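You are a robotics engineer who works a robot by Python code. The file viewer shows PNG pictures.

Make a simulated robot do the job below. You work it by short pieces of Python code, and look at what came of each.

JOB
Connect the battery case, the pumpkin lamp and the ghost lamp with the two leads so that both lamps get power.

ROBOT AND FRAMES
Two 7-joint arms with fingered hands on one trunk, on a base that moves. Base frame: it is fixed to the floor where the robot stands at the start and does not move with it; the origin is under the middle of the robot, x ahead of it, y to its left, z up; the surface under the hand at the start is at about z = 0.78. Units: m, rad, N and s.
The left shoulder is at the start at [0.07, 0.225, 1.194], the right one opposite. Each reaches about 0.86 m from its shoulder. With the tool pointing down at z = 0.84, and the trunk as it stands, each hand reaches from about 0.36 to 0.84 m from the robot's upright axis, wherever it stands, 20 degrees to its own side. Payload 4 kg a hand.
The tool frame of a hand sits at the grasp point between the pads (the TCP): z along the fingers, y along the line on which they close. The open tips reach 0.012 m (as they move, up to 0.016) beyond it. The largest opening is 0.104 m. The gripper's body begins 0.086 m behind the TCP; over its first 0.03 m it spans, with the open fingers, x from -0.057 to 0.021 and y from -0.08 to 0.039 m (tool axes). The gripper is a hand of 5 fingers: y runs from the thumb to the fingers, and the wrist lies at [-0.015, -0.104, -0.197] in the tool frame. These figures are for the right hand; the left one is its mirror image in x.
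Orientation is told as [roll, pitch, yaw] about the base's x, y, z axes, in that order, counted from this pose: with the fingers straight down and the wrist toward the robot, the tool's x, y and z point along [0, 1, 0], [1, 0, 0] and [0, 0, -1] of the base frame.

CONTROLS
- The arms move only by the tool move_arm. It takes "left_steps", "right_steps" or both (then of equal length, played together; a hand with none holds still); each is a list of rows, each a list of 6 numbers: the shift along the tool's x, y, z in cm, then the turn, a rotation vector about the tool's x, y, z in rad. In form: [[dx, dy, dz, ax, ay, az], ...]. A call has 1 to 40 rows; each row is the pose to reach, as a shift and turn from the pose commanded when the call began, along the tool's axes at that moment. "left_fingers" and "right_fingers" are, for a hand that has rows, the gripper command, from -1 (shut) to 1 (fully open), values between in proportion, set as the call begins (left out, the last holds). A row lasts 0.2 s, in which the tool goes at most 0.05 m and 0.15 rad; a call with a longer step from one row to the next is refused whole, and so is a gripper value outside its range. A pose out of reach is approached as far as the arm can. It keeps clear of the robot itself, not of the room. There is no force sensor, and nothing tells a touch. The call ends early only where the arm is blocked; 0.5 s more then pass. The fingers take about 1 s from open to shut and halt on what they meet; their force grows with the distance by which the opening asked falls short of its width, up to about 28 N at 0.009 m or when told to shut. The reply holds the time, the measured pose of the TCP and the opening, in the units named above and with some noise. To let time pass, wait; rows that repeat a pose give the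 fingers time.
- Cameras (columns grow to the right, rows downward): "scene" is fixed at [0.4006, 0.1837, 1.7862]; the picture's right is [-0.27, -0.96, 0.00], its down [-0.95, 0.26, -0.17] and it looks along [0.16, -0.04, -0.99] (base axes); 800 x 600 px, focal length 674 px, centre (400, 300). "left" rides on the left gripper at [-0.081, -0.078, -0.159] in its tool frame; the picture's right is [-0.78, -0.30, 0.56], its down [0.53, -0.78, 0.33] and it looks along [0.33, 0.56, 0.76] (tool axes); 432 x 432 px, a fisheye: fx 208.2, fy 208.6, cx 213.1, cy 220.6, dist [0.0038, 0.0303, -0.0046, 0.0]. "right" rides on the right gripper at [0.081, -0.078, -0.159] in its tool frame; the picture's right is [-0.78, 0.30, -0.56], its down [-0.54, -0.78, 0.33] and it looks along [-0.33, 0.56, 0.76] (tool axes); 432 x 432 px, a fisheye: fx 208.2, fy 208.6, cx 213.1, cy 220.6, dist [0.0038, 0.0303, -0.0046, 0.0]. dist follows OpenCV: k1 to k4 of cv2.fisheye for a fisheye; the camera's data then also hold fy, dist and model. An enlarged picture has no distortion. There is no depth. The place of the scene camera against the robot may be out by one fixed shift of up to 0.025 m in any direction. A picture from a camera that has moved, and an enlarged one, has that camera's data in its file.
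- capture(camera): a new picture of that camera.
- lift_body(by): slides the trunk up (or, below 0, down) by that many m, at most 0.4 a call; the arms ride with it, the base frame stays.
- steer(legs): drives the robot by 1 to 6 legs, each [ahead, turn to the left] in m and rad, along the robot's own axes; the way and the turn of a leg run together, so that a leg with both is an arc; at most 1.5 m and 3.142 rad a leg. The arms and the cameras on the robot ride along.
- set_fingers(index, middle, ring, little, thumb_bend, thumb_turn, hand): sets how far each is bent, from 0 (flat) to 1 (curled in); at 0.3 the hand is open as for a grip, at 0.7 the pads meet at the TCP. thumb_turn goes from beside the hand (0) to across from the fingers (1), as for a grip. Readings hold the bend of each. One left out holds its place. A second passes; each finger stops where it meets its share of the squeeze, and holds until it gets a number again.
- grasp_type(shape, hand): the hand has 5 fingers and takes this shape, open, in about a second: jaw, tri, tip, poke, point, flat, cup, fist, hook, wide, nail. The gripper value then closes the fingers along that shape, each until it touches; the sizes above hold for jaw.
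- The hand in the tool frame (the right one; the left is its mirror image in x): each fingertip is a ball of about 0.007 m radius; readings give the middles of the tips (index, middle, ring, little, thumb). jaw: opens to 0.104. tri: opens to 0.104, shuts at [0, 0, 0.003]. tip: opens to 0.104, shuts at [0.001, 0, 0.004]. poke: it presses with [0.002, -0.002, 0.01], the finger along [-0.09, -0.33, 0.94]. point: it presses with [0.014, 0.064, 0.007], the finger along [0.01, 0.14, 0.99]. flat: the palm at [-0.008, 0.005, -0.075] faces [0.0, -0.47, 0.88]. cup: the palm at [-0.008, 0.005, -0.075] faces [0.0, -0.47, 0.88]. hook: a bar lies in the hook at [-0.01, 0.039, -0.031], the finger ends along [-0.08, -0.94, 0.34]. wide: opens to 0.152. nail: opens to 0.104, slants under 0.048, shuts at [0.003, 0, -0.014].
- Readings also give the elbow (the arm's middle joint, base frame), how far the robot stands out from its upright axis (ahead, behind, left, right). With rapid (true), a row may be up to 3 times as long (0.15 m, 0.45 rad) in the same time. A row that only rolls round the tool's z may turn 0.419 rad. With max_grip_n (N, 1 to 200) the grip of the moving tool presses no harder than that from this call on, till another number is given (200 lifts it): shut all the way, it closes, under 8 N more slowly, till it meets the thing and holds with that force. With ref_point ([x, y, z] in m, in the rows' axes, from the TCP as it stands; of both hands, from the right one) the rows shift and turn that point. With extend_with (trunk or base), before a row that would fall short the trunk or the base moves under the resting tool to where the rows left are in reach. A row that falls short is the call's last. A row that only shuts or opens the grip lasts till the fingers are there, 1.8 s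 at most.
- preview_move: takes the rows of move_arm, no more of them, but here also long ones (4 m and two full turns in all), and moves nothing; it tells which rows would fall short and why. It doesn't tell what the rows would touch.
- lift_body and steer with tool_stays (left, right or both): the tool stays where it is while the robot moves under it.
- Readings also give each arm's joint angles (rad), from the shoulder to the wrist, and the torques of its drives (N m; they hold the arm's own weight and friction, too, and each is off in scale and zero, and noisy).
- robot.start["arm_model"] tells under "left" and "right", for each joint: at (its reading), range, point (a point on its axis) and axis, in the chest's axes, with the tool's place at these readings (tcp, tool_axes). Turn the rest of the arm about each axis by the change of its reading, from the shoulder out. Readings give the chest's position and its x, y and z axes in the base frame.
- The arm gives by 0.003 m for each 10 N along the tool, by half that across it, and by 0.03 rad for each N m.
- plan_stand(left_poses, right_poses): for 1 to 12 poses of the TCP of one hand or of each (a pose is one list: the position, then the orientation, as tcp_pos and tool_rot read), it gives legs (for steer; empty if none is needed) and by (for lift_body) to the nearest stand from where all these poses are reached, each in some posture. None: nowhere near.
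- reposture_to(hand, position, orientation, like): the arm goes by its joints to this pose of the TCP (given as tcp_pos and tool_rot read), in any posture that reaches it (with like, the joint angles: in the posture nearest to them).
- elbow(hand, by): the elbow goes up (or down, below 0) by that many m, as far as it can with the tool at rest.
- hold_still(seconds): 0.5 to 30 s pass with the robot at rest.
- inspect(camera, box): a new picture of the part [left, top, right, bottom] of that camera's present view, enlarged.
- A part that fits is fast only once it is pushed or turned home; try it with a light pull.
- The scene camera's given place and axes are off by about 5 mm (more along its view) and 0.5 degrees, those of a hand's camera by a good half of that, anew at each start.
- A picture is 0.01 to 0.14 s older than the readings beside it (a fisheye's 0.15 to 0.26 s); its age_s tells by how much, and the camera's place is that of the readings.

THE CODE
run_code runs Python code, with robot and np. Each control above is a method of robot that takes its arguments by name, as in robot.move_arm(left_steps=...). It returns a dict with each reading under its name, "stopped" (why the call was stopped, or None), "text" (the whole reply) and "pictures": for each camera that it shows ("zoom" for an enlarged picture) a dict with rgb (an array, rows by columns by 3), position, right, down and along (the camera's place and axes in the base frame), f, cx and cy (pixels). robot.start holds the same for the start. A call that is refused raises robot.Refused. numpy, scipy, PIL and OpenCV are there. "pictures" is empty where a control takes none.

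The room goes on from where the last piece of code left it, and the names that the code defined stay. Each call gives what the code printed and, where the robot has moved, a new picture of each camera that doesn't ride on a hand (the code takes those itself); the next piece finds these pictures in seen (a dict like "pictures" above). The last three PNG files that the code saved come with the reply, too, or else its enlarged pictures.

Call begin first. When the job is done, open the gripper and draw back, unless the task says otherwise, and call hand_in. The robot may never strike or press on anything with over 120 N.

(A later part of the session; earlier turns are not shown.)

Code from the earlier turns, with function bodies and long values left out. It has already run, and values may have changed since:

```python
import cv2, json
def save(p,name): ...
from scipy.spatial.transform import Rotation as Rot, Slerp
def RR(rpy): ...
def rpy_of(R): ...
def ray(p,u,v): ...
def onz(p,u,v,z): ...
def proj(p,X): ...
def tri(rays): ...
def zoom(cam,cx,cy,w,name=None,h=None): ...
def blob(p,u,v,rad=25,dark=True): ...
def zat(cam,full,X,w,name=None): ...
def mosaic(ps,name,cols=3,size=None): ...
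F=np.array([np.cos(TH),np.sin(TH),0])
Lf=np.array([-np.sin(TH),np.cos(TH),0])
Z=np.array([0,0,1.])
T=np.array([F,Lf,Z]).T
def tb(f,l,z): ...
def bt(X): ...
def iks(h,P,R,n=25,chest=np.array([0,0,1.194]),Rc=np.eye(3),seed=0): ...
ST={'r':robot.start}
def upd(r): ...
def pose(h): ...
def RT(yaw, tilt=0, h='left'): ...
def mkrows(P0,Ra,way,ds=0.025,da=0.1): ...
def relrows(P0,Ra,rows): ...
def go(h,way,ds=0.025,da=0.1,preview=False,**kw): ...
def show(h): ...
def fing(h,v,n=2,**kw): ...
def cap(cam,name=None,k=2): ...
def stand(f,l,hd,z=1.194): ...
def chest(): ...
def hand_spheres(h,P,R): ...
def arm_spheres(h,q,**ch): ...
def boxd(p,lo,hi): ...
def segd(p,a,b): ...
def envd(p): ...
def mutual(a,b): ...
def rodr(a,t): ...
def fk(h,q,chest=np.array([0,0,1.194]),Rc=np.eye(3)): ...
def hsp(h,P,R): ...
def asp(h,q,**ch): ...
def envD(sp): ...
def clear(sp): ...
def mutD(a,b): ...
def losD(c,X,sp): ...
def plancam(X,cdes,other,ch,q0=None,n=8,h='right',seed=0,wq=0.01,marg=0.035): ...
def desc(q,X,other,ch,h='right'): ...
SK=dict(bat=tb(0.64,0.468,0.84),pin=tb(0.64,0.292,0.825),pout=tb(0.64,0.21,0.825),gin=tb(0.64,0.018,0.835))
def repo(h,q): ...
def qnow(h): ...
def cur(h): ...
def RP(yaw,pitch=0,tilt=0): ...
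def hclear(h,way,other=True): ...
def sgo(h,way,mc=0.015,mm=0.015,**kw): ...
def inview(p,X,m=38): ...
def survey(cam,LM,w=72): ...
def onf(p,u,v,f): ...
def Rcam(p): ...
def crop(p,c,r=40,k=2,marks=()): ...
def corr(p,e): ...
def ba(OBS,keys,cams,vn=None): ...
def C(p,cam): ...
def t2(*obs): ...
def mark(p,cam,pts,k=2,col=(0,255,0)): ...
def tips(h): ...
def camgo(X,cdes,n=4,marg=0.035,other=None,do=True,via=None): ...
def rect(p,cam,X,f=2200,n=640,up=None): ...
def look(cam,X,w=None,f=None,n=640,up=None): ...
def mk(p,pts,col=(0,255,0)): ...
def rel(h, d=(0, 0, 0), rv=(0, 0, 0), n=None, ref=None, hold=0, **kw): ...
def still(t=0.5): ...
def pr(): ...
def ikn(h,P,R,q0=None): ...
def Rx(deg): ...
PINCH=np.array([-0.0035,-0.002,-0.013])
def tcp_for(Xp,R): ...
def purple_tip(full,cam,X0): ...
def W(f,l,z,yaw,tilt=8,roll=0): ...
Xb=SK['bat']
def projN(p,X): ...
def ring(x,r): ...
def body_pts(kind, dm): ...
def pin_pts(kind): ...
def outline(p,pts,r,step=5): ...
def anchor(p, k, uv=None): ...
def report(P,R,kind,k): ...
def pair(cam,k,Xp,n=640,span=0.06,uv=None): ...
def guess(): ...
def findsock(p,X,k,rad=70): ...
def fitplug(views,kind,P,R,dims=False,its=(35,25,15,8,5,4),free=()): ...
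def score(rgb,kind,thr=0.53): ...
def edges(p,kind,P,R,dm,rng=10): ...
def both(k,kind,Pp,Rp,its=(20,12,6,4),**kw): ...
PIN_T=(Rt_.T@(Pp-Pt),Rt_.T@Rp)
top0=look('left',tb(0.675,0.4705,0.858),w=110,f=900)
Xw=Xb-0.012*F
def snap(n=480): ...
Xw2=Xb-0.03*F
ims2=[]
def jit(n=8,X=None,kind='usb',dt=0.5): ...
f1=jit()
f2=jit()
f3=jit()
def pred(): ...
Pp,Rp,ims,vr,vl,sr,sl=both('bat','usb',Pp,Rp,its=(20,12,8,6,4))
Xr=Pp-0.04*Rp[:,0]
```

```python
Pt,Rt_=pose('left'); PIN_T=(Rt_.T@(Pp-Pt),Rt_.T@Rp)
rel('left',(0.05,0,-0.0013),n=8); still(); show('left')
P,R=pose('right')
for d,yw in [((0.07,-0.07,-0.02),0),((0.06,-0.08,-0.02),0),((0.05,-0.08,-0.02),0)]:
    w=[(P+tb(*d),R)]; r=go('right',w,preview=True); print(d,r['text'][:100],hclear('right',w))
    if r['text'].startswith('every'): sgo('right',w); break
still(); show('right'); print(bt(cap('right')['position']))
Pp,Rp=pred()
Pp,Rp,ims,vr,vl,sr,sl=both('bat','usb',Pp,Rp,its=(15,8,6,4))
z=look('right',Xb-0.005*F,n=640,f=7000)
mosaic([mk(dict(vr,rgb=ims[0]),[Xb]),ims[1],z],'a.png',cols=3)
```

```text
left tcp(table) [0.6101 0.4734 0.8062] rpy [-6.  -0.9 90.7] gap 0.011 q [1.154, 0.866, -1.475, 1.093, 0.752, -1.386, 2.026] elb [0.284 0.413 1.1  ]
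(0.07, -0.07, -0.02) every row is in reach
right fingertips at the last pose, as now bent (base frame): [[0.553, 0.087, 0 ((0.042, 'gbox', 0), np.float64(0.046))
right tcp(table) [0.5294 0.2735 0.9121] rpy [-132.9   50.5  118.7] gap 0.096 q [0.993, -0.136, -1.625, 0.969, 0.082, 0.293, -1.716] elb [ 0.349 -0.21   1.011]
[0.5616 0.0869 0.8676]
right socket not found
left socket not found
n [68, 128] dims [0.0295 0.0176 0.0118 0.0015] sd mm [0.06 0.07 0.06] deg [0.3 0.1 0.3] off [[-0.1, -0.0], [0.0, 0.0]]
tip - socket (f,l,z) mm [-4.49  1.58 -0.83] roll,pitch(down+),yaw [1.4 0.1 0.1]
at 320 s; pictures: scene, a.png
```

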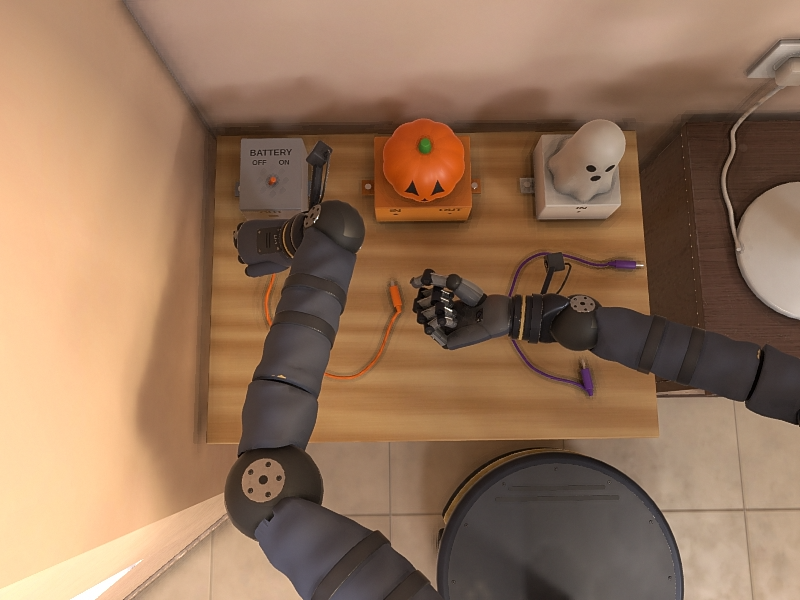

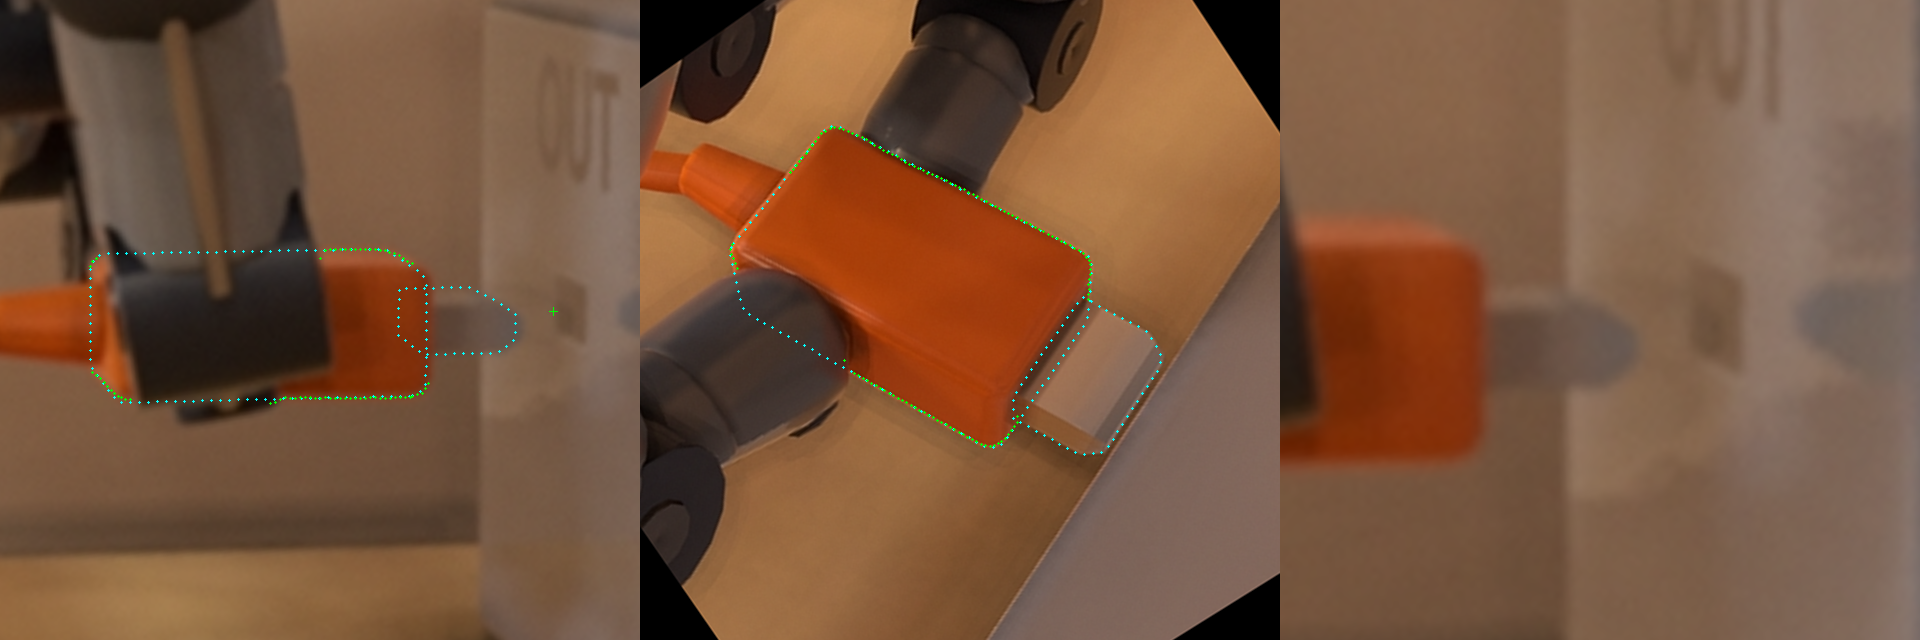

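```python
def ortho(p,z,f0,f1,l0,l1,res=0.0002):
    fs=np.arange(f1,f0,-res); ls=np.arange(l1,l0,-res); FF,LL=np.meshgrid(fs,ls,indexing='ij')
    X=FF[...,None]*F+LL[...,None]*Lf+z*Z; uv,_=projN(p,X.reshape(-1,3)); uv=uv.reshape(FF.shape+(2,)).astype(np.float32)
    return cv2.remap(p['rgb'],uv[...,0],uv[...,1],cv2.INTER_CUBIC),fs,ls
t0=anchor(top0,'bat'); print(t0['shift'])
top2=look('left',tb(0.66,0.4705,0.85),w=130,f=900,n=800)
o0,fs,ls=ortho(t0,0.8494,0.635,0.725,0.41,0.53); o2,_,_=ortho(top2,0.8494,0.635,0.725,0.41,0.53)
def prof(o,fa,fb): 
    m=(fs>fa)&(fs<fb); g=o[m].astype(float).mean(0); return g
for o in (o0,o2):
    g=prof(o,0.658,0.675); d=np.linalg.norm(np.gradient(g,axis=0),axis=1); i=np.argmax(d[:200]); print('left edge',ls[i])
    m=(ls>0.49)&(ls<0.503); g=o[:,m].astype(float).mean(1); d=np.linalg.norm(np.gradient(g,axis=0),axis=1); i=330+np.argmax(d[330:]); print('front edge',fs[i])
mosaic([o0,o2,(o0//2+o2//2)],'a.png',cols=3)
```

```text
0.0013877362384431765
left edge 0.5114000000000021
front edge 0.6486000000000084
left edge 0.5130000000000019
front edge 0.652000000000008
at 320 s; pictures: a.png
```

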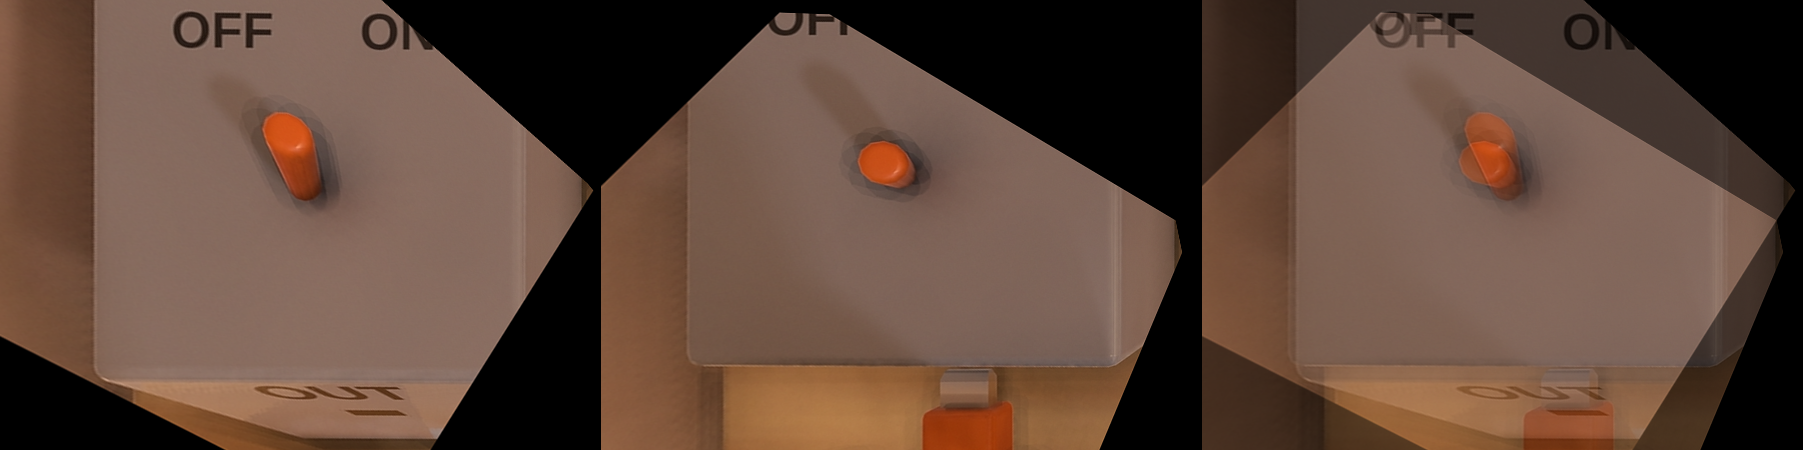

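```python
def tq(): return ST['r']['left_joint torques']
def snap(n=400,X=None):
    X=Xw if X is None else X
    return look('right',X,n=n),look('left',X,n=n)
Xw=Xb-0.013*F
rel('left',(0.0035,0,0.0008),n=3); still(); show('left'); print(tq()); S_=[snap()]
for d in (0.003,0.002):
    rel('left',(d,0,0),n=4); still(); show('left'); print(tq()); S_.append(snap())
mosaic([s[0] for s in S_]+[s[1] for s in S_],'a.png',cols=3,size=520)
```

```text
left tcp(table) [0.6134 0.4732 0.8058] rpy [-6.  -0.9 90.7] gap 0.0104 q [1.157, 0.853, -1.473, 1.075, 0.752, -1.386, 2.019] elb [0.288 0.413 1.098]
[15.45, 2.86, 4.45, -0.45, -0.45, -0.26, 0.04]
left tcp(table) [0.6155 0.4725 0.8071] rpy [-6.  -0.9 90.7] gap 0.0104 q [1.159, 0.846, -1.471, 1.059, 0.752, -1.382, 2.012] elb [0.288 0.409 1.099]
[16.31, 2.79, 4.71, -0.46, -0.43, -0.15, 0.05]
left tcp(table) [0.6161 0.4744 0.8071] rpy [-6.  -0.9 90.7] gap 0.0103 q [1.161, 0.84, -1.47, 1.047, 0.752, -1.379, 2.007] elb [0.293 0.407 1.098]
[17.04, 2.41, 5.0, -0.09, -0.53, 0.3, 0.11]
at 324 s; pictures: scene, a.png
```

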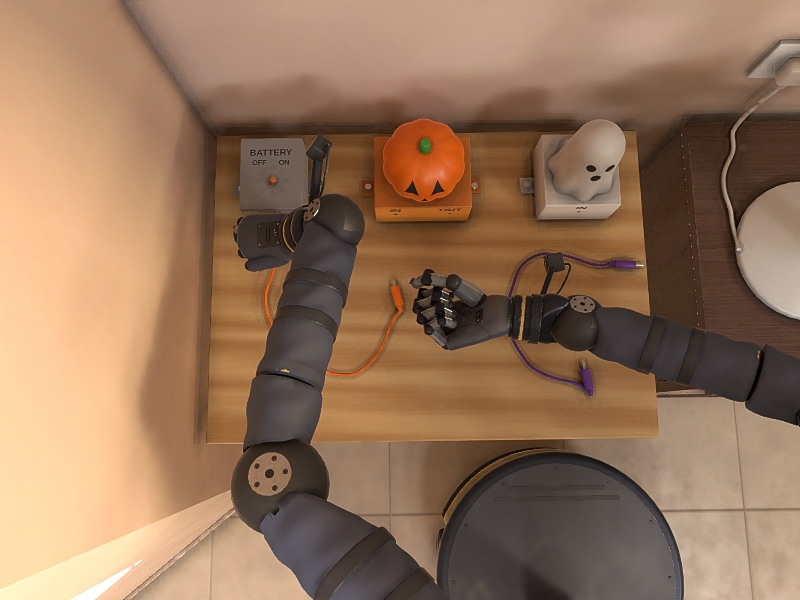

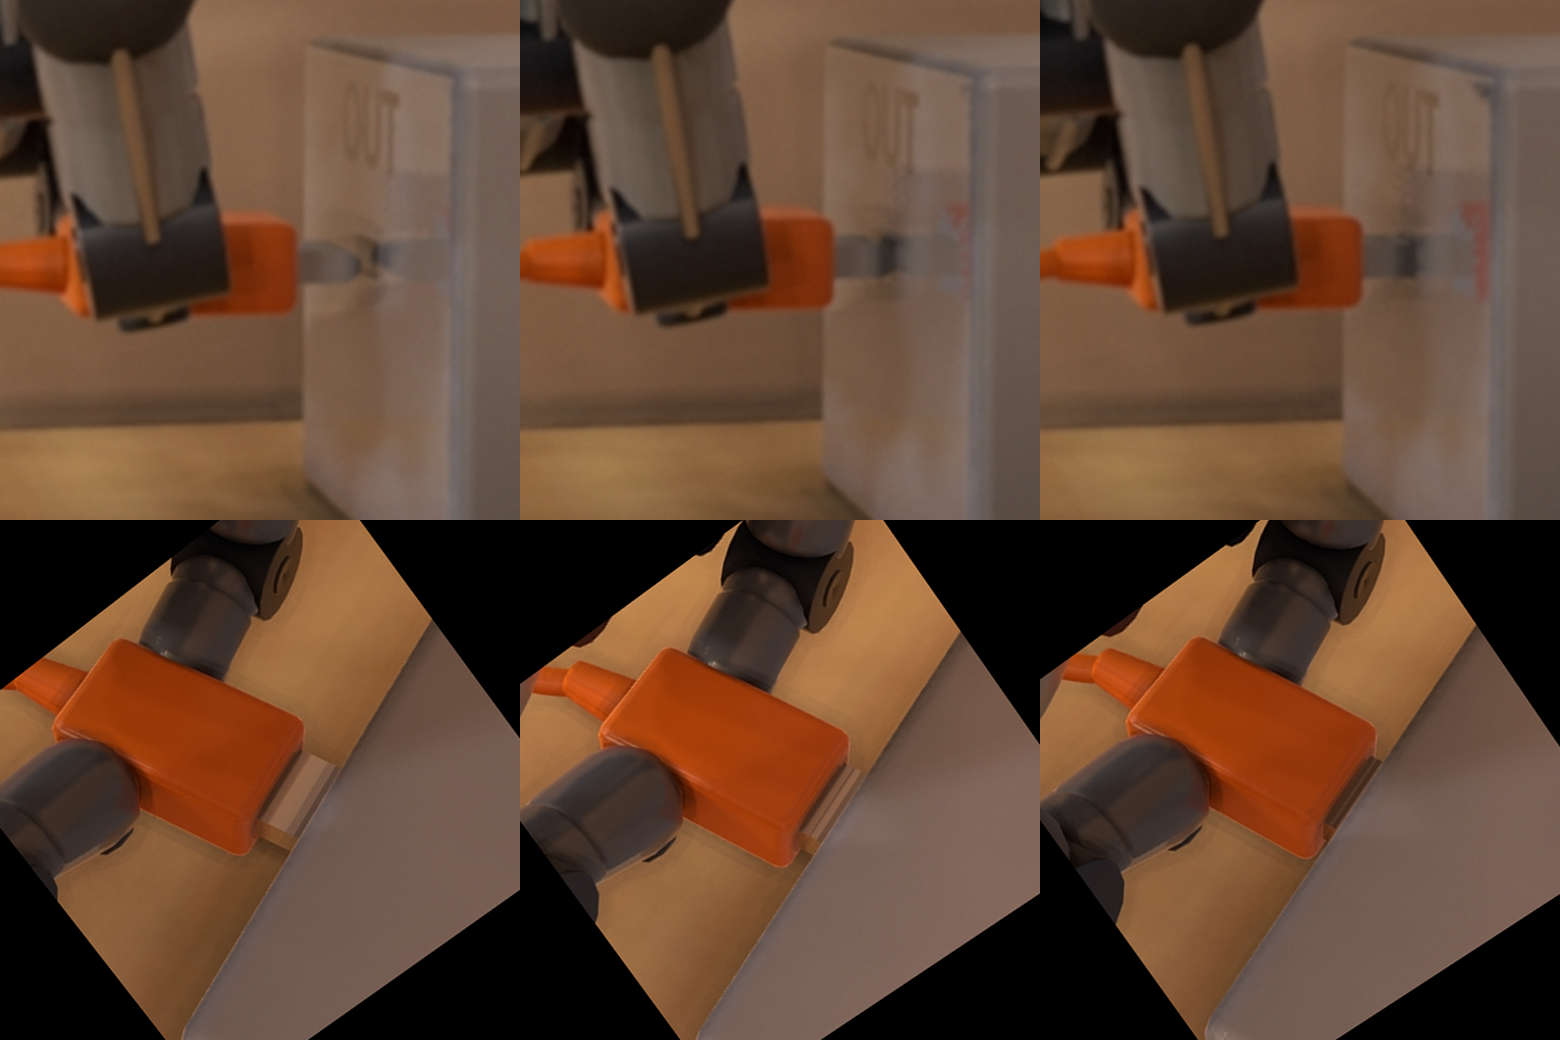

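```python
S_=[]
for d in (0.002,0.002,0.002):
    rel('left',(d,0,0),n=3); still(); show('left'); print(tq()); S_.append(snap())
    if tq()[5]>2.0: break
mosaic([s[0] for s in S_]+[s[1] for s in S_],'a.png',cols=len(S_),size=520)
```

```text
left tcp(table) [0.6181 0.4737 0.808 ] rpy [-6.  -0.9 90.7] gap 0.0103 q [1.162, 0.836, -1.468, 1.04, 0.752, -1.379, 2.005] elb [0.292 0.407 1.097]
[17.72, 1.28, 5.24, -0.19, -0.56, 0.66, 0.14]
left tcp(table) [0.6196 0.474  0.8083] rpy [-6.  -0.9 90.7] gap 0.0103 q [1.162, 0.829, -1.468, 1.026, 0.752, -1.375, 1.998] elb [0.295 0.405 1.098]
[18.31, 1.07, 5.21, 0.34, -0.64, 1.06, 0.15]
left tcp(table) [0.6216 0.4745 0.8071] rpy [-6.2 -1.1 90.6] gap 0.0103 q [1.162, 0.824, -1.466, 1.018, 0.75, -1.372, 1.997] elb [0.292 0.404 1.098]
[19.04, 1.17, 5.34, 0.23, -0.81, 1.55, 0.18]
at 328 s; pictures: scene, a.png
```

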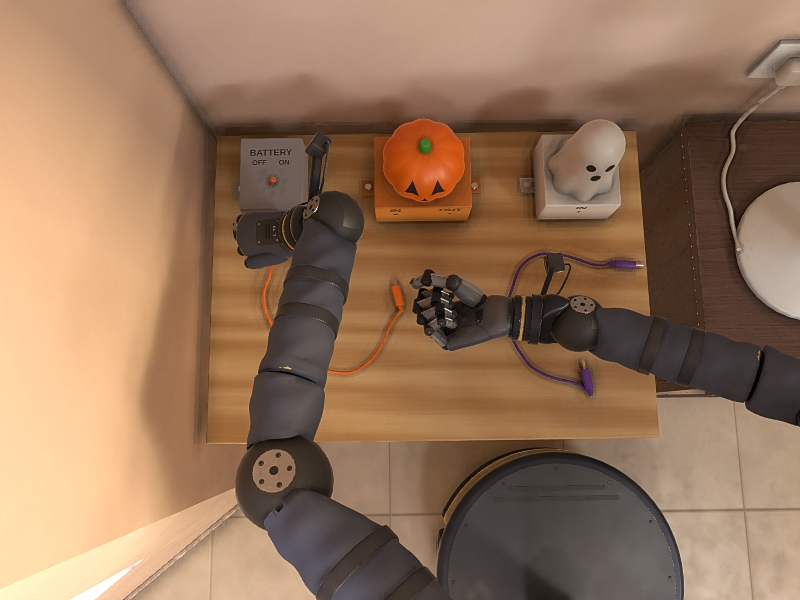

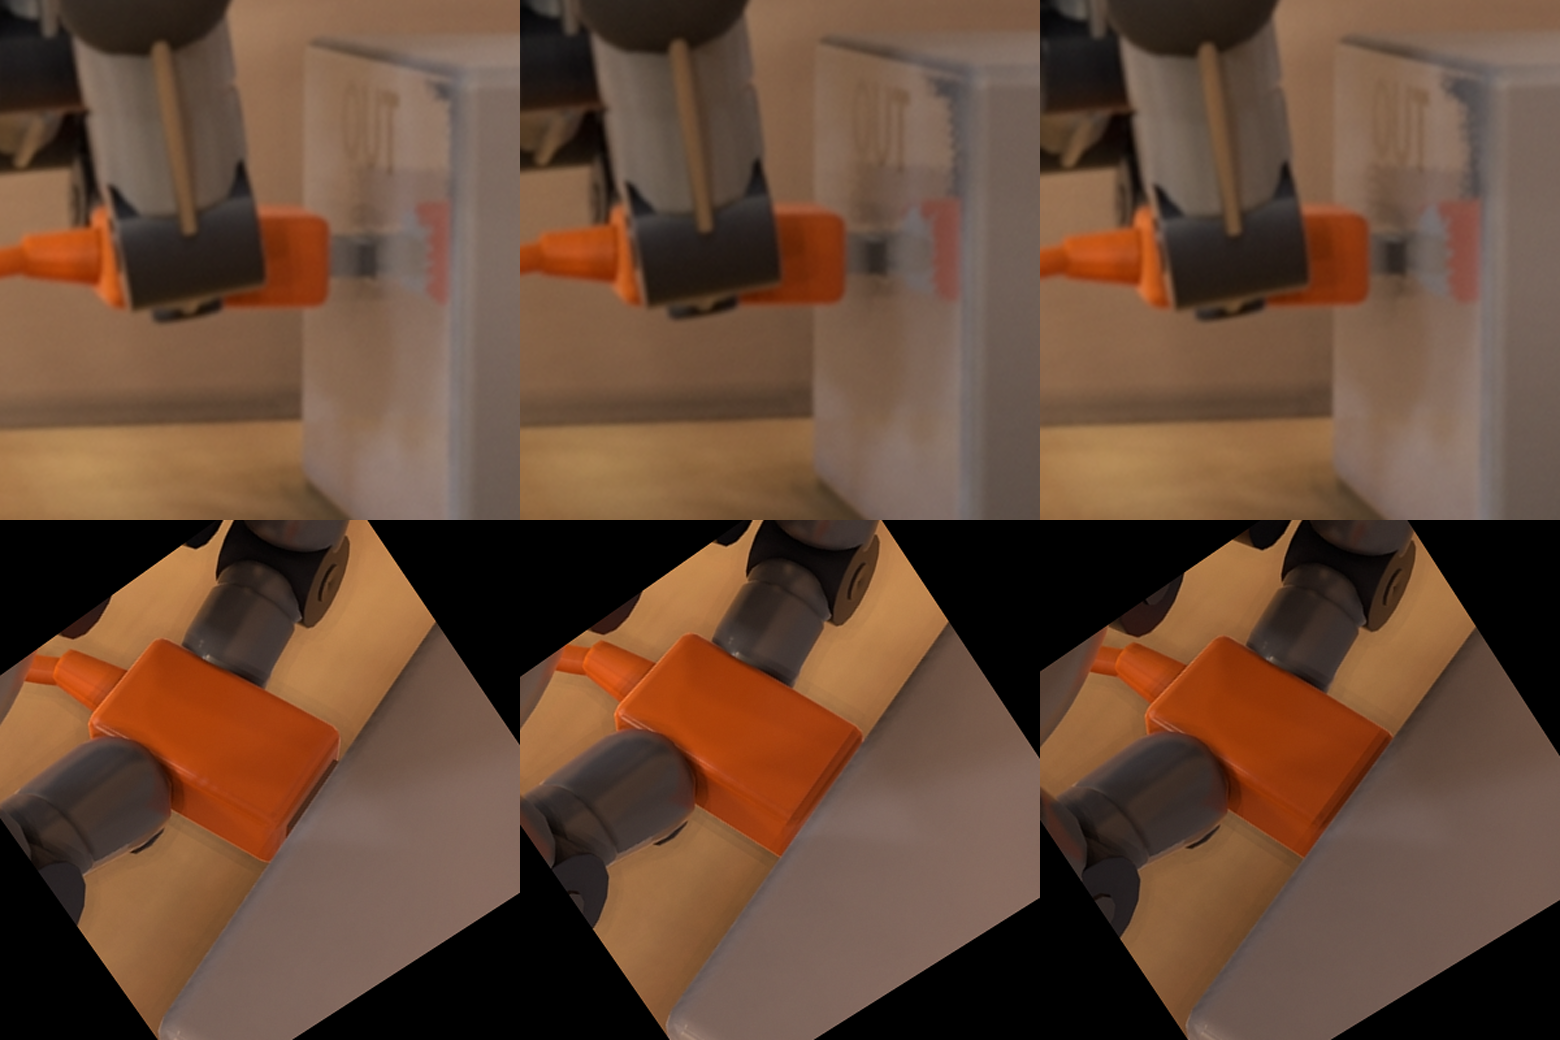

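```python
Pp,Rp=pred(); Pp=Pp-0.002*F
Pp,Rp,ims,vr,vl,sr,sl=both('bat','usb',Pp,Rp,its=(25,15,8,6,4),free=(0,))
z=look('right',Xb-0.005*F,n=640,f=7000)
top2=look('left',tb(0.66,0.4705,0.85),w=130,f=900,n=800); o2,_,_=ortho(top2,0.8494,0.595,0.685,0.41,0.53)
mosaic([ims[0],ims[1],z,o2],'a.png',cols=2); pr()
```

```text
right anchor mm 0.4 area 1.31
left socket not found
n [92, 90] dims [0.0295 0.0176 0.0118 0.0015] sd mm [0.22 0.49 0.7 ] deg [0.3 0.1 0.3] off [[0.7, -0.3], [-0.0, 0.0]]
tip - socket (f,l,z) mm [4.97 1.47 0.35] roll,pitch(down+),yaw [ 0.4  0.5 -0.1]
328.0 0.0103 [-0.0049, 0.0116, -0.0125] [-0.003, -0.0145, -0.0152] [0.74, 1.0, 1.0, 1.0, 0.5, 1.0]
at 328 s; pictures: a.png
```

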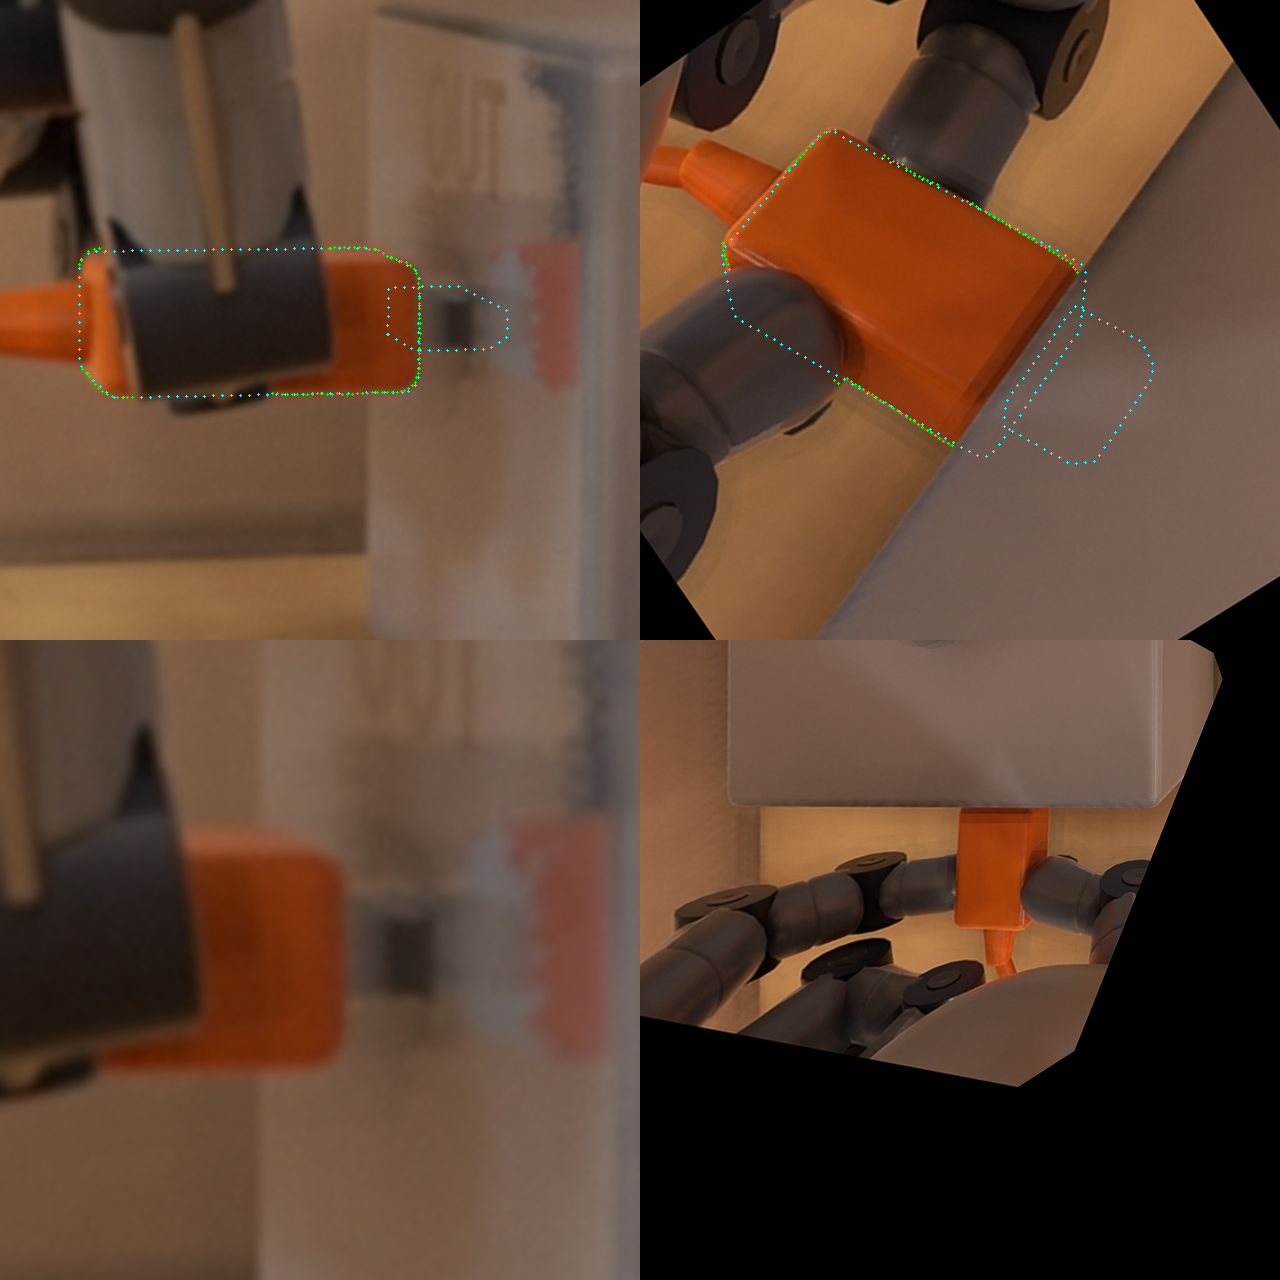

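```python
def side(n=400,X=None): return look('right',(Xb-0.008*F) if X is None else X,n=n,f=n*9)
def topv(k='bat'):
    s=bt(SK[k]); p=look('left',SK[k]-0.01*F,w=90,f=1100,n=700); return ortho(p,0.8194,s[0]-0.05,s[0]+0.01,s[1]-0.03,s[1]+0.03,res=0.00015)[0][:400,:400]
fing('left',-1,n=2,max_grip_n=20)
S_=[]
for d in (0.002,0.002,0.002):
    rel('left',(d,-0.0002,0),n=3); still(); show('left'); print(tq()); S_.append((side(),topv()))
    if tq()[5]>3.2: break
mosaic([s[0] for s in S_]+[s[1] for s in S_],'a.png',cols=len(S_),size=520)
```

```text
left tcp(table) [0.6228 0.474  0.8076] rpy [-6.1 -1.1 90.6] gap 0.0099 q [1.164, 0.819, -1.466, 1.009, 0.75, -1.372, 1.991] elb [0.298 0.403 1.095]
[19.7, 0.89, 6.0, -0.08, -1.01, 1.93, 0.27]
left tcp(table) [0.6219 0.4737 0.8072] rpy [-6.1 -1.  90.7] gap 0.0099 q [1.164, 0.813, -1.464, 1.0, 0.75, -1.37, 1.99] elb [0.297 0.403 1.096]
[20.4, 0.35, 6.14, 0.5, -1.01, 2.53, 0.32]
left tcp(table) [0.627  0.4727 0.8068] rpy [-6.1 -1.  90.6] gap 0.0099 q [1.166, 0.803, -1.464, 0.984, 0.75, -1.365, 1.984] elb [0.299 0.402 1.096]
[19.6, 0.34, 5.46, -0.04, -0.81, 1.72, 0.28]
at 332 s; pictures: scene, a.png
```

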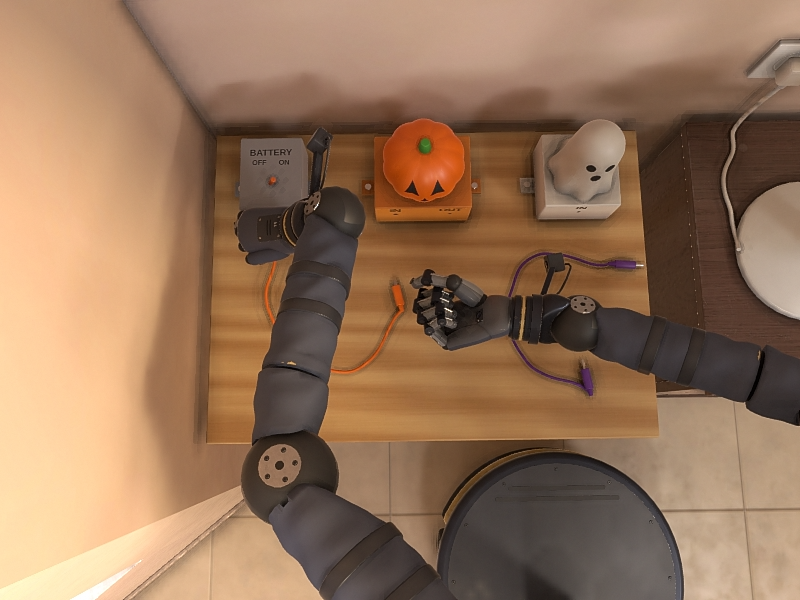

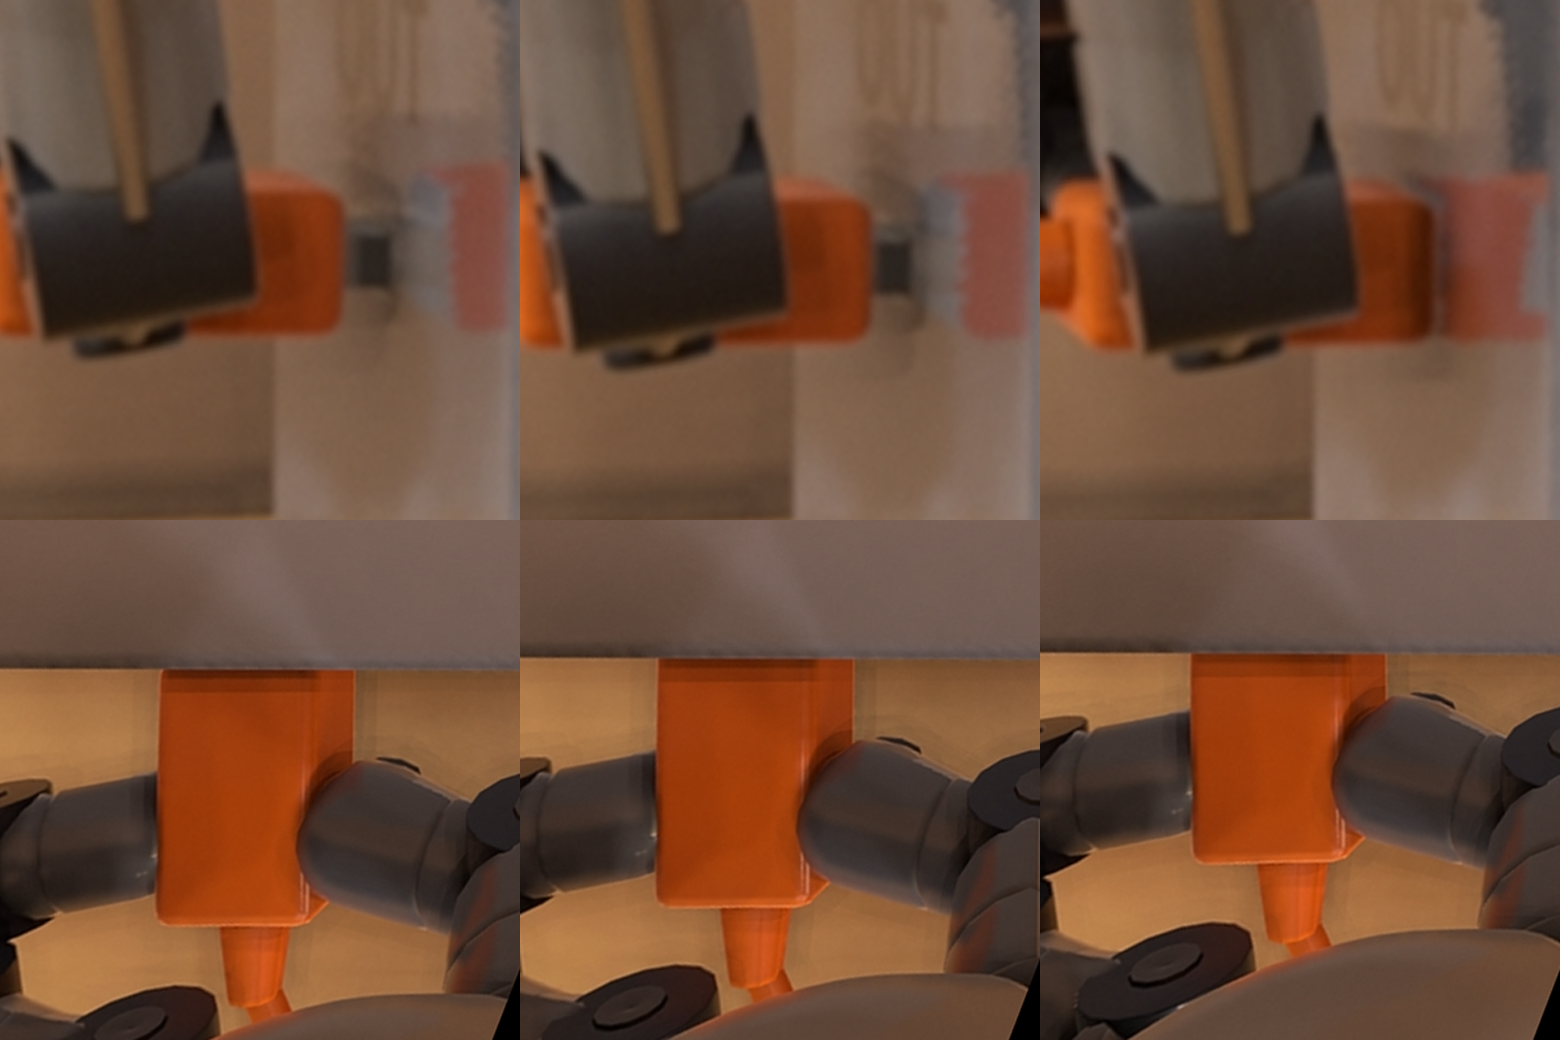

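```python
S_=[]
rel('left',(0.0015,0,0),n=2); still(); print(tq()); S_.append((side(),topv()))
rel('left',(-0.006,0,0),n=3); still(); print(tq()); 
for k in range(4):
    if tq()[5]<-0.65: break
    rel('left',(-0.001,0,0),n=2); still(); print(tq())
S_.append((side(),topv()))
rel('left',(0.0015,0,0),n=2); still(); print(tq()); S_.append((side(),topv())); show('left')
mosaic([s[0] for s in S_]+[s[1] for s in S_],'a.png',cols=len(S_),size=520)
```

```text
[20.14, -0.43, 6.0, -0.18, -0.86, 2.06, 0.27]
[16.19, 1.46, 4.24, -0.38, -0.2, -0.63, -0.05]
[15.86, 3.53, 3.57, -0.69, -0.36, -1.12, -0.03]
[17.06, 3.1, 4.42, -0.65, -0.55, -0.26, 0.09]
left tcp(table) [0.6249 0.4735 0.8068] rpy [-6.1 -1.  90.7] gap 0.0098 q [1.168, 0.806, -1.48, 0.99, 0.759, -1.358, 1.993] elb [0.299 0.397 1.101]
at 337 s; pictures: scene, a.png
```

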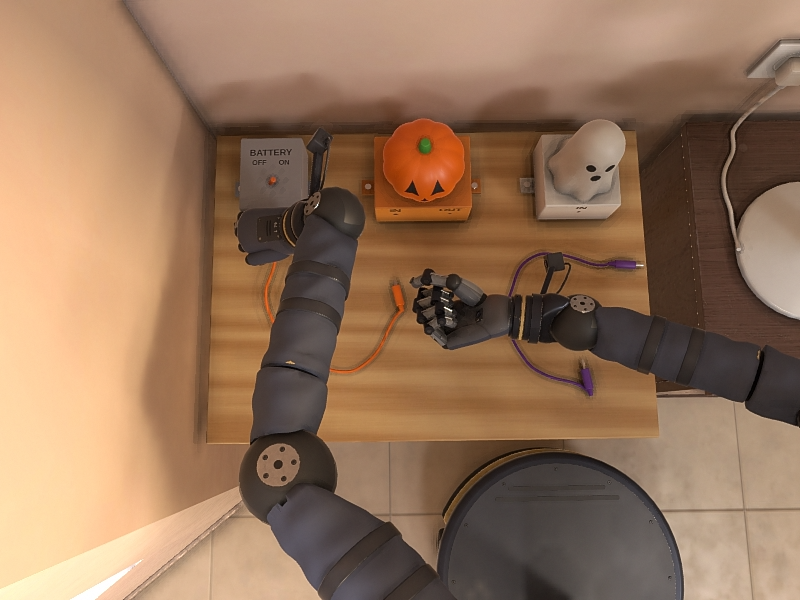

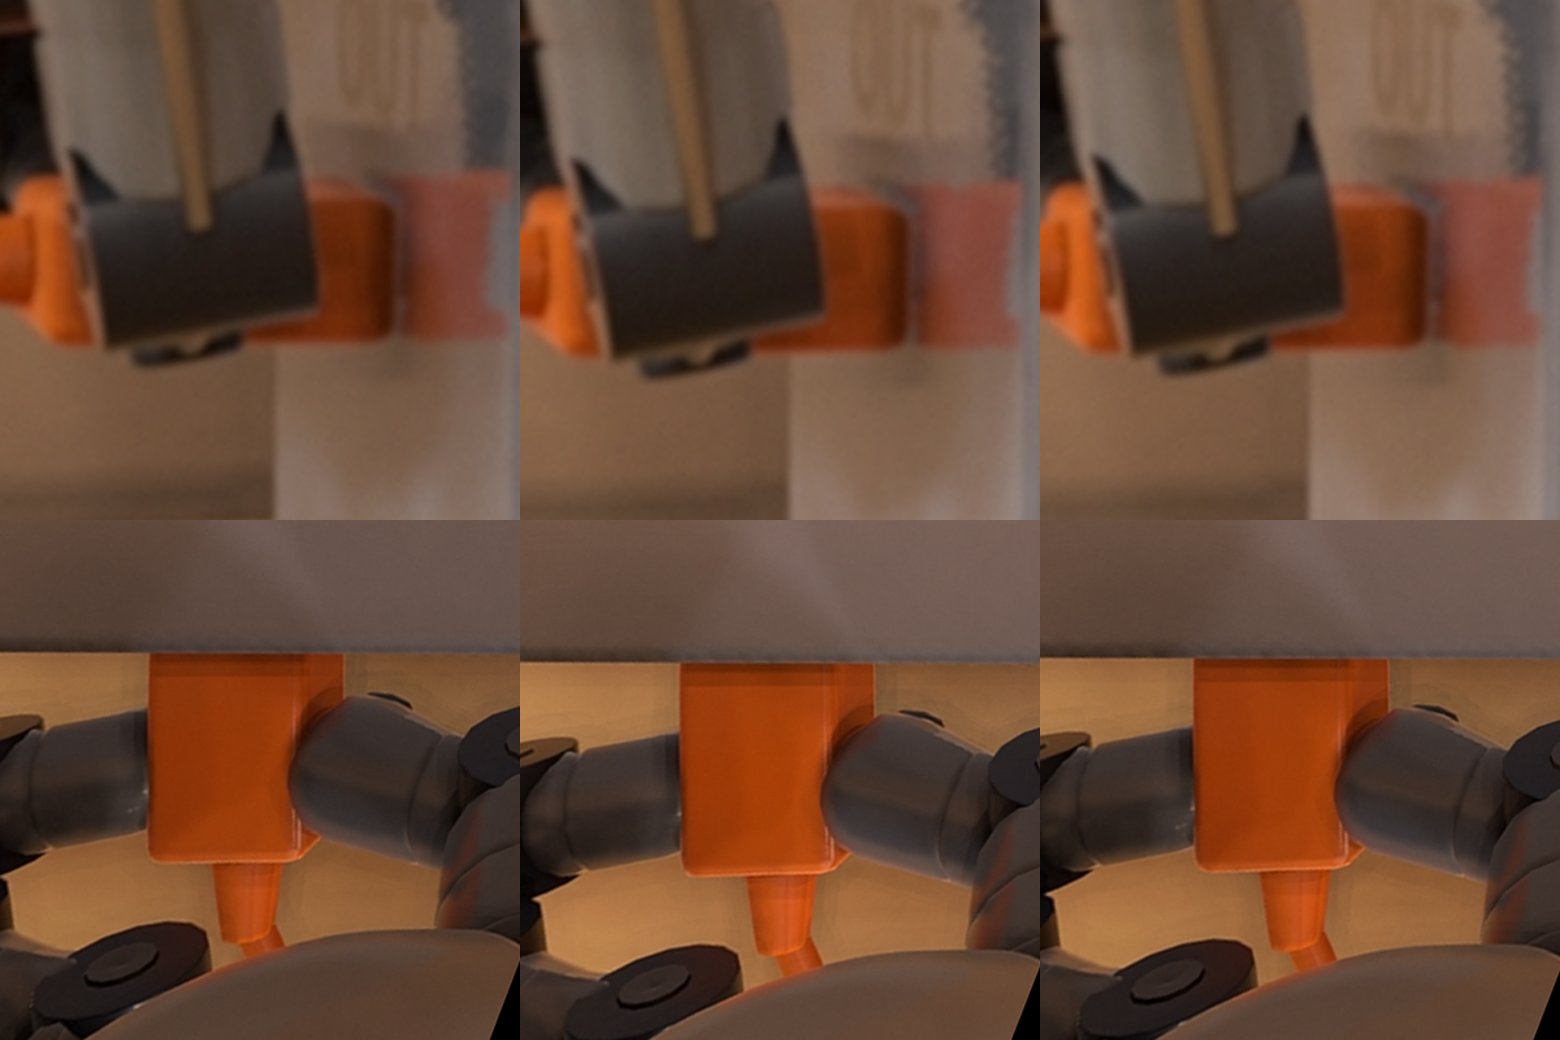

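```python
fing('left',-0.38,n=5); still(); pr(); a=side(n=520)
rel('left',(-0.008,0,0.03),n=4); rel('left',(-0.04,0,0.06),n=4); still(); b=side(n=520)
P,R=pose('right'); sgo('right',[(P+tb(-0.10,-0.16,0.04),R)]); show('right')
sgo('left',[(tb(0.47,0.44,0.95),RT(60,8))]); still(2); show('left')
s=look('scene',tb(0.53,0.29,0.786)); c=look('left',tb(0.53,0.29,0.786))
mosaic([a,b,mk(s,[tb(0.53,0.29,0.786)]),mk(c,[tb(0.53,0.29,0.786)])],'a.png',cols=2)
```

```text
339.6 0.0322 [-0.0021, 0.0247, -0.0132] [-0.0022, -0.0244, -0.0153] [0.69, 0.93, 0.95, 0.96, 0.5, 1.0]
right tcp(table) [0.4275 0.116  0.9523] rpy [-132.8   50.5  118.7] gap 0.096 q [0.899, 0.457, -1.585, 1.85, -0.005, 0.0, -1.745] elb [ 0.312 -0.4    1.004]
left tcp(table) [0.4694 0.4409 0.9497] rpy [-8.3  0.  60. ] gap 0.0322 q [1.272, 1.546, -1.424, 2.053, 0.831, -1.34, 1.724] elb [0.102 0.504 1.185]
at 348 s; pictures: scene, a.png
```

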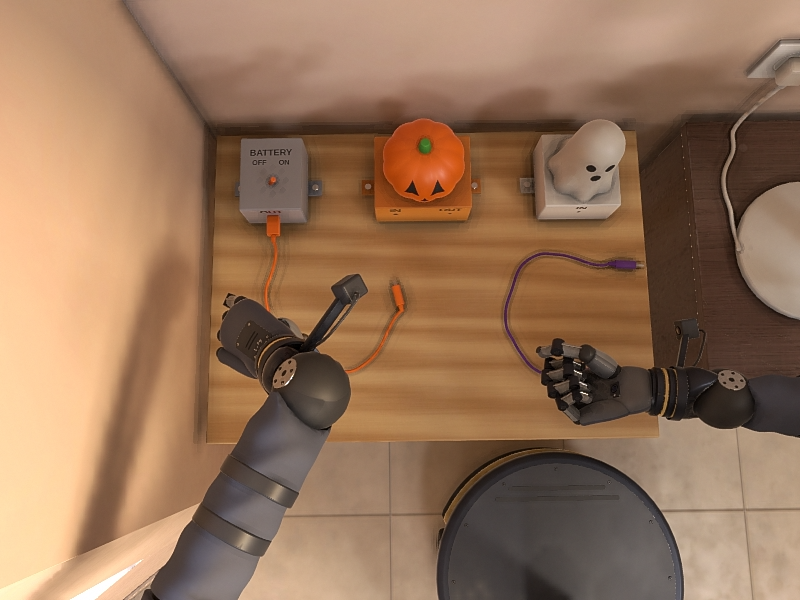

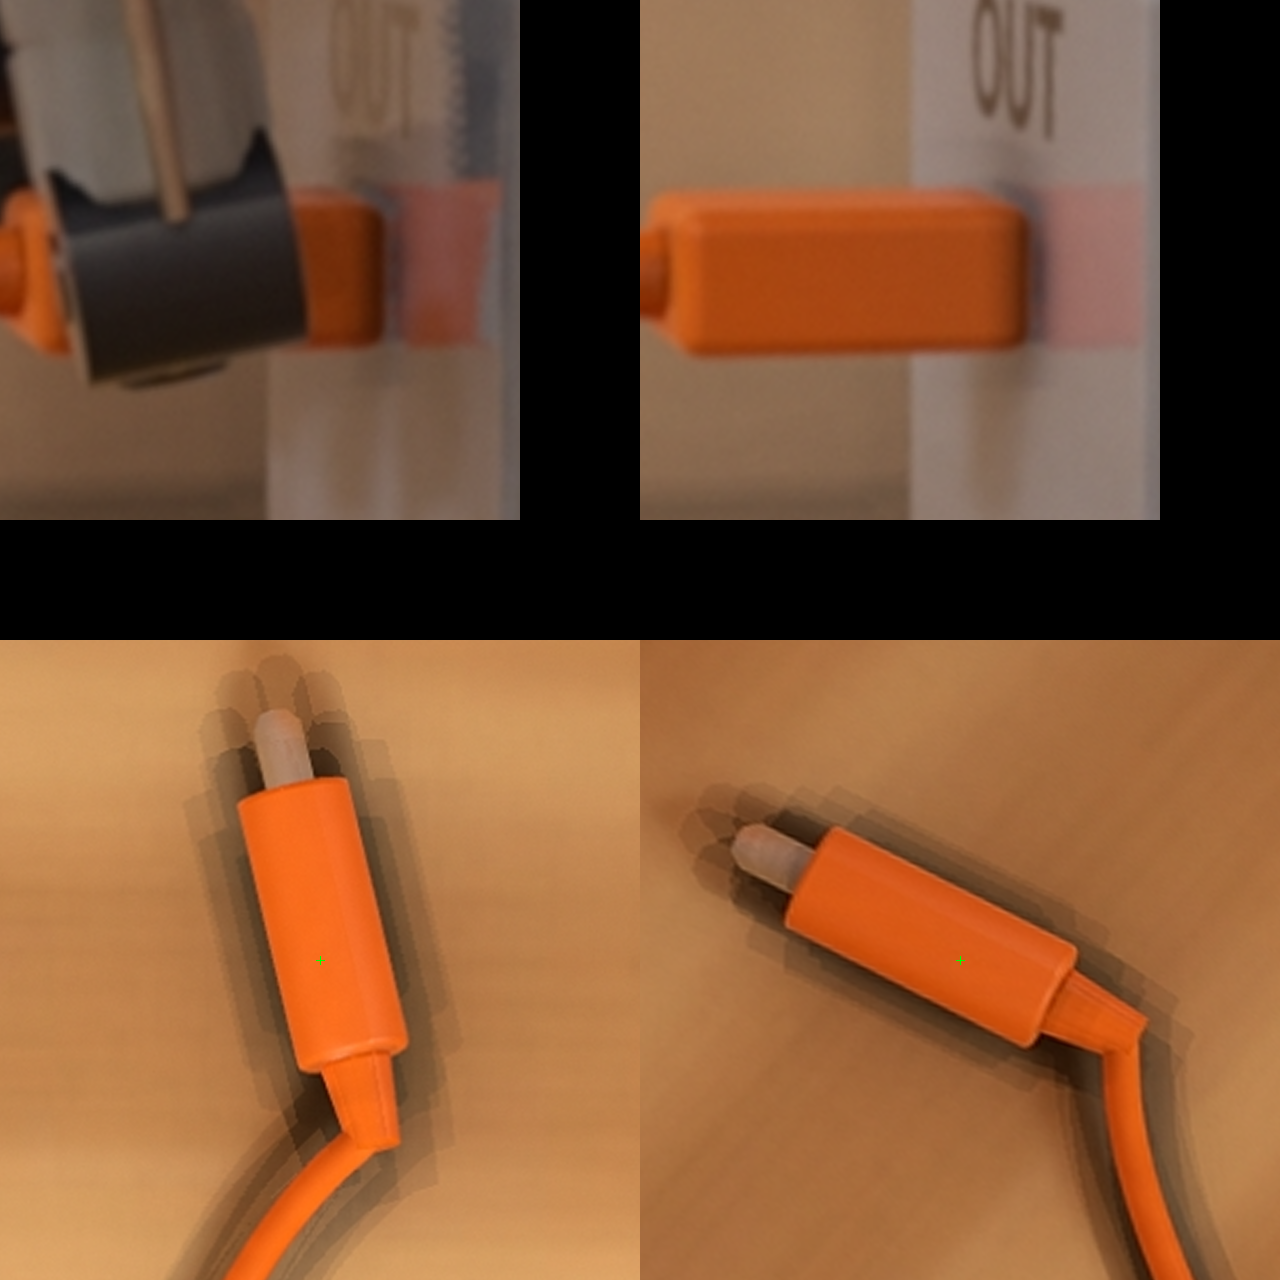

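```python
def Rplug(yaw,pitch=0): return T@Rot.from_euler('xyz',[0,pitch,yaw],degrees=True).as_matrix()
ZP=0.7855
Pf=onz(s,293,150,ZP); Pr=onz(s,354,418,ZP); d=bt(Pf-Pr); hd=np.degrees(np.arctan2(d[1],d[0])); print(bt(Pf),hd,np.linalg.norm(d))
Pf2=onz(c,812-640,877-640,ZP); Pr2=onz(c,1052-640,997-640,ZP); d=bt(Pf2-Pr2); print(bt(Pf2),np.degrees(np.arctan2(d[1],d[0])),np.linalg.norm(d))
Pf=(Pf+Pf2)/2; ax=Rplug(hd)[:,0]; Xg=Pf-0.019*ax
Rg=RT(90+hd,8); Pg=tcp_for(Xg,Rg); Pg[2]=0.7728; print(bt(Pg))
way=[(Pg+tb(-0.02,0,0.12),RT(85,8)),(Pg+[0,0,0.06],Rg),(Pg+[0,0,0.022],Rg)]
print(hclear('left',way),go('left',way,preview=True)['text'][:200])
sgo('left',way,mc=-0.01,left_fingers=-0.52); still(); show('left'); pr()
g=look('left',Xg); s=look('scene',Xg)
mosaic([mk(g,[Pf,Pf-0.03*ax,Xg]),s],'a.png',cols=2)
```

```text
[0.5487 0.2929 0.7855] 12.622848529781512 0.030049850045892997
[0.5484 0.2933 0.7855] 13.311360694339568 0.029410008487243778
[0.528  0.2906 0.7728]
((0.016, 'table', 6), np.float64(0.054)) every row is in reach
left fingertips at the last pose, as now bent (base frame): [[0.585, 0.173, 0.807], [0.568, 0.146, 0.84], [0.551, 0.143, 0.844], [0.538, 0.142, 0.85], [0.583, 0.125, 0.808]]
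left tcp(table) [0.527  0.2912 0.794 ] rpy [ -7.8  -0.2 102.4] gap 0.0238 q [1.051, 0.761, -1.463, 1.573, 0.77, -1.836, 2.667] elb [0.296 0.387 1.072]
351.9 0.0238 [-0.0032, 0.019, -0.013] [-0.0019, -0.0204, -0.0151] [0.71, 0.93, 0.95, 0.96, 0.5, 1.0]
at 352 s; pictures: scene, a.png
```

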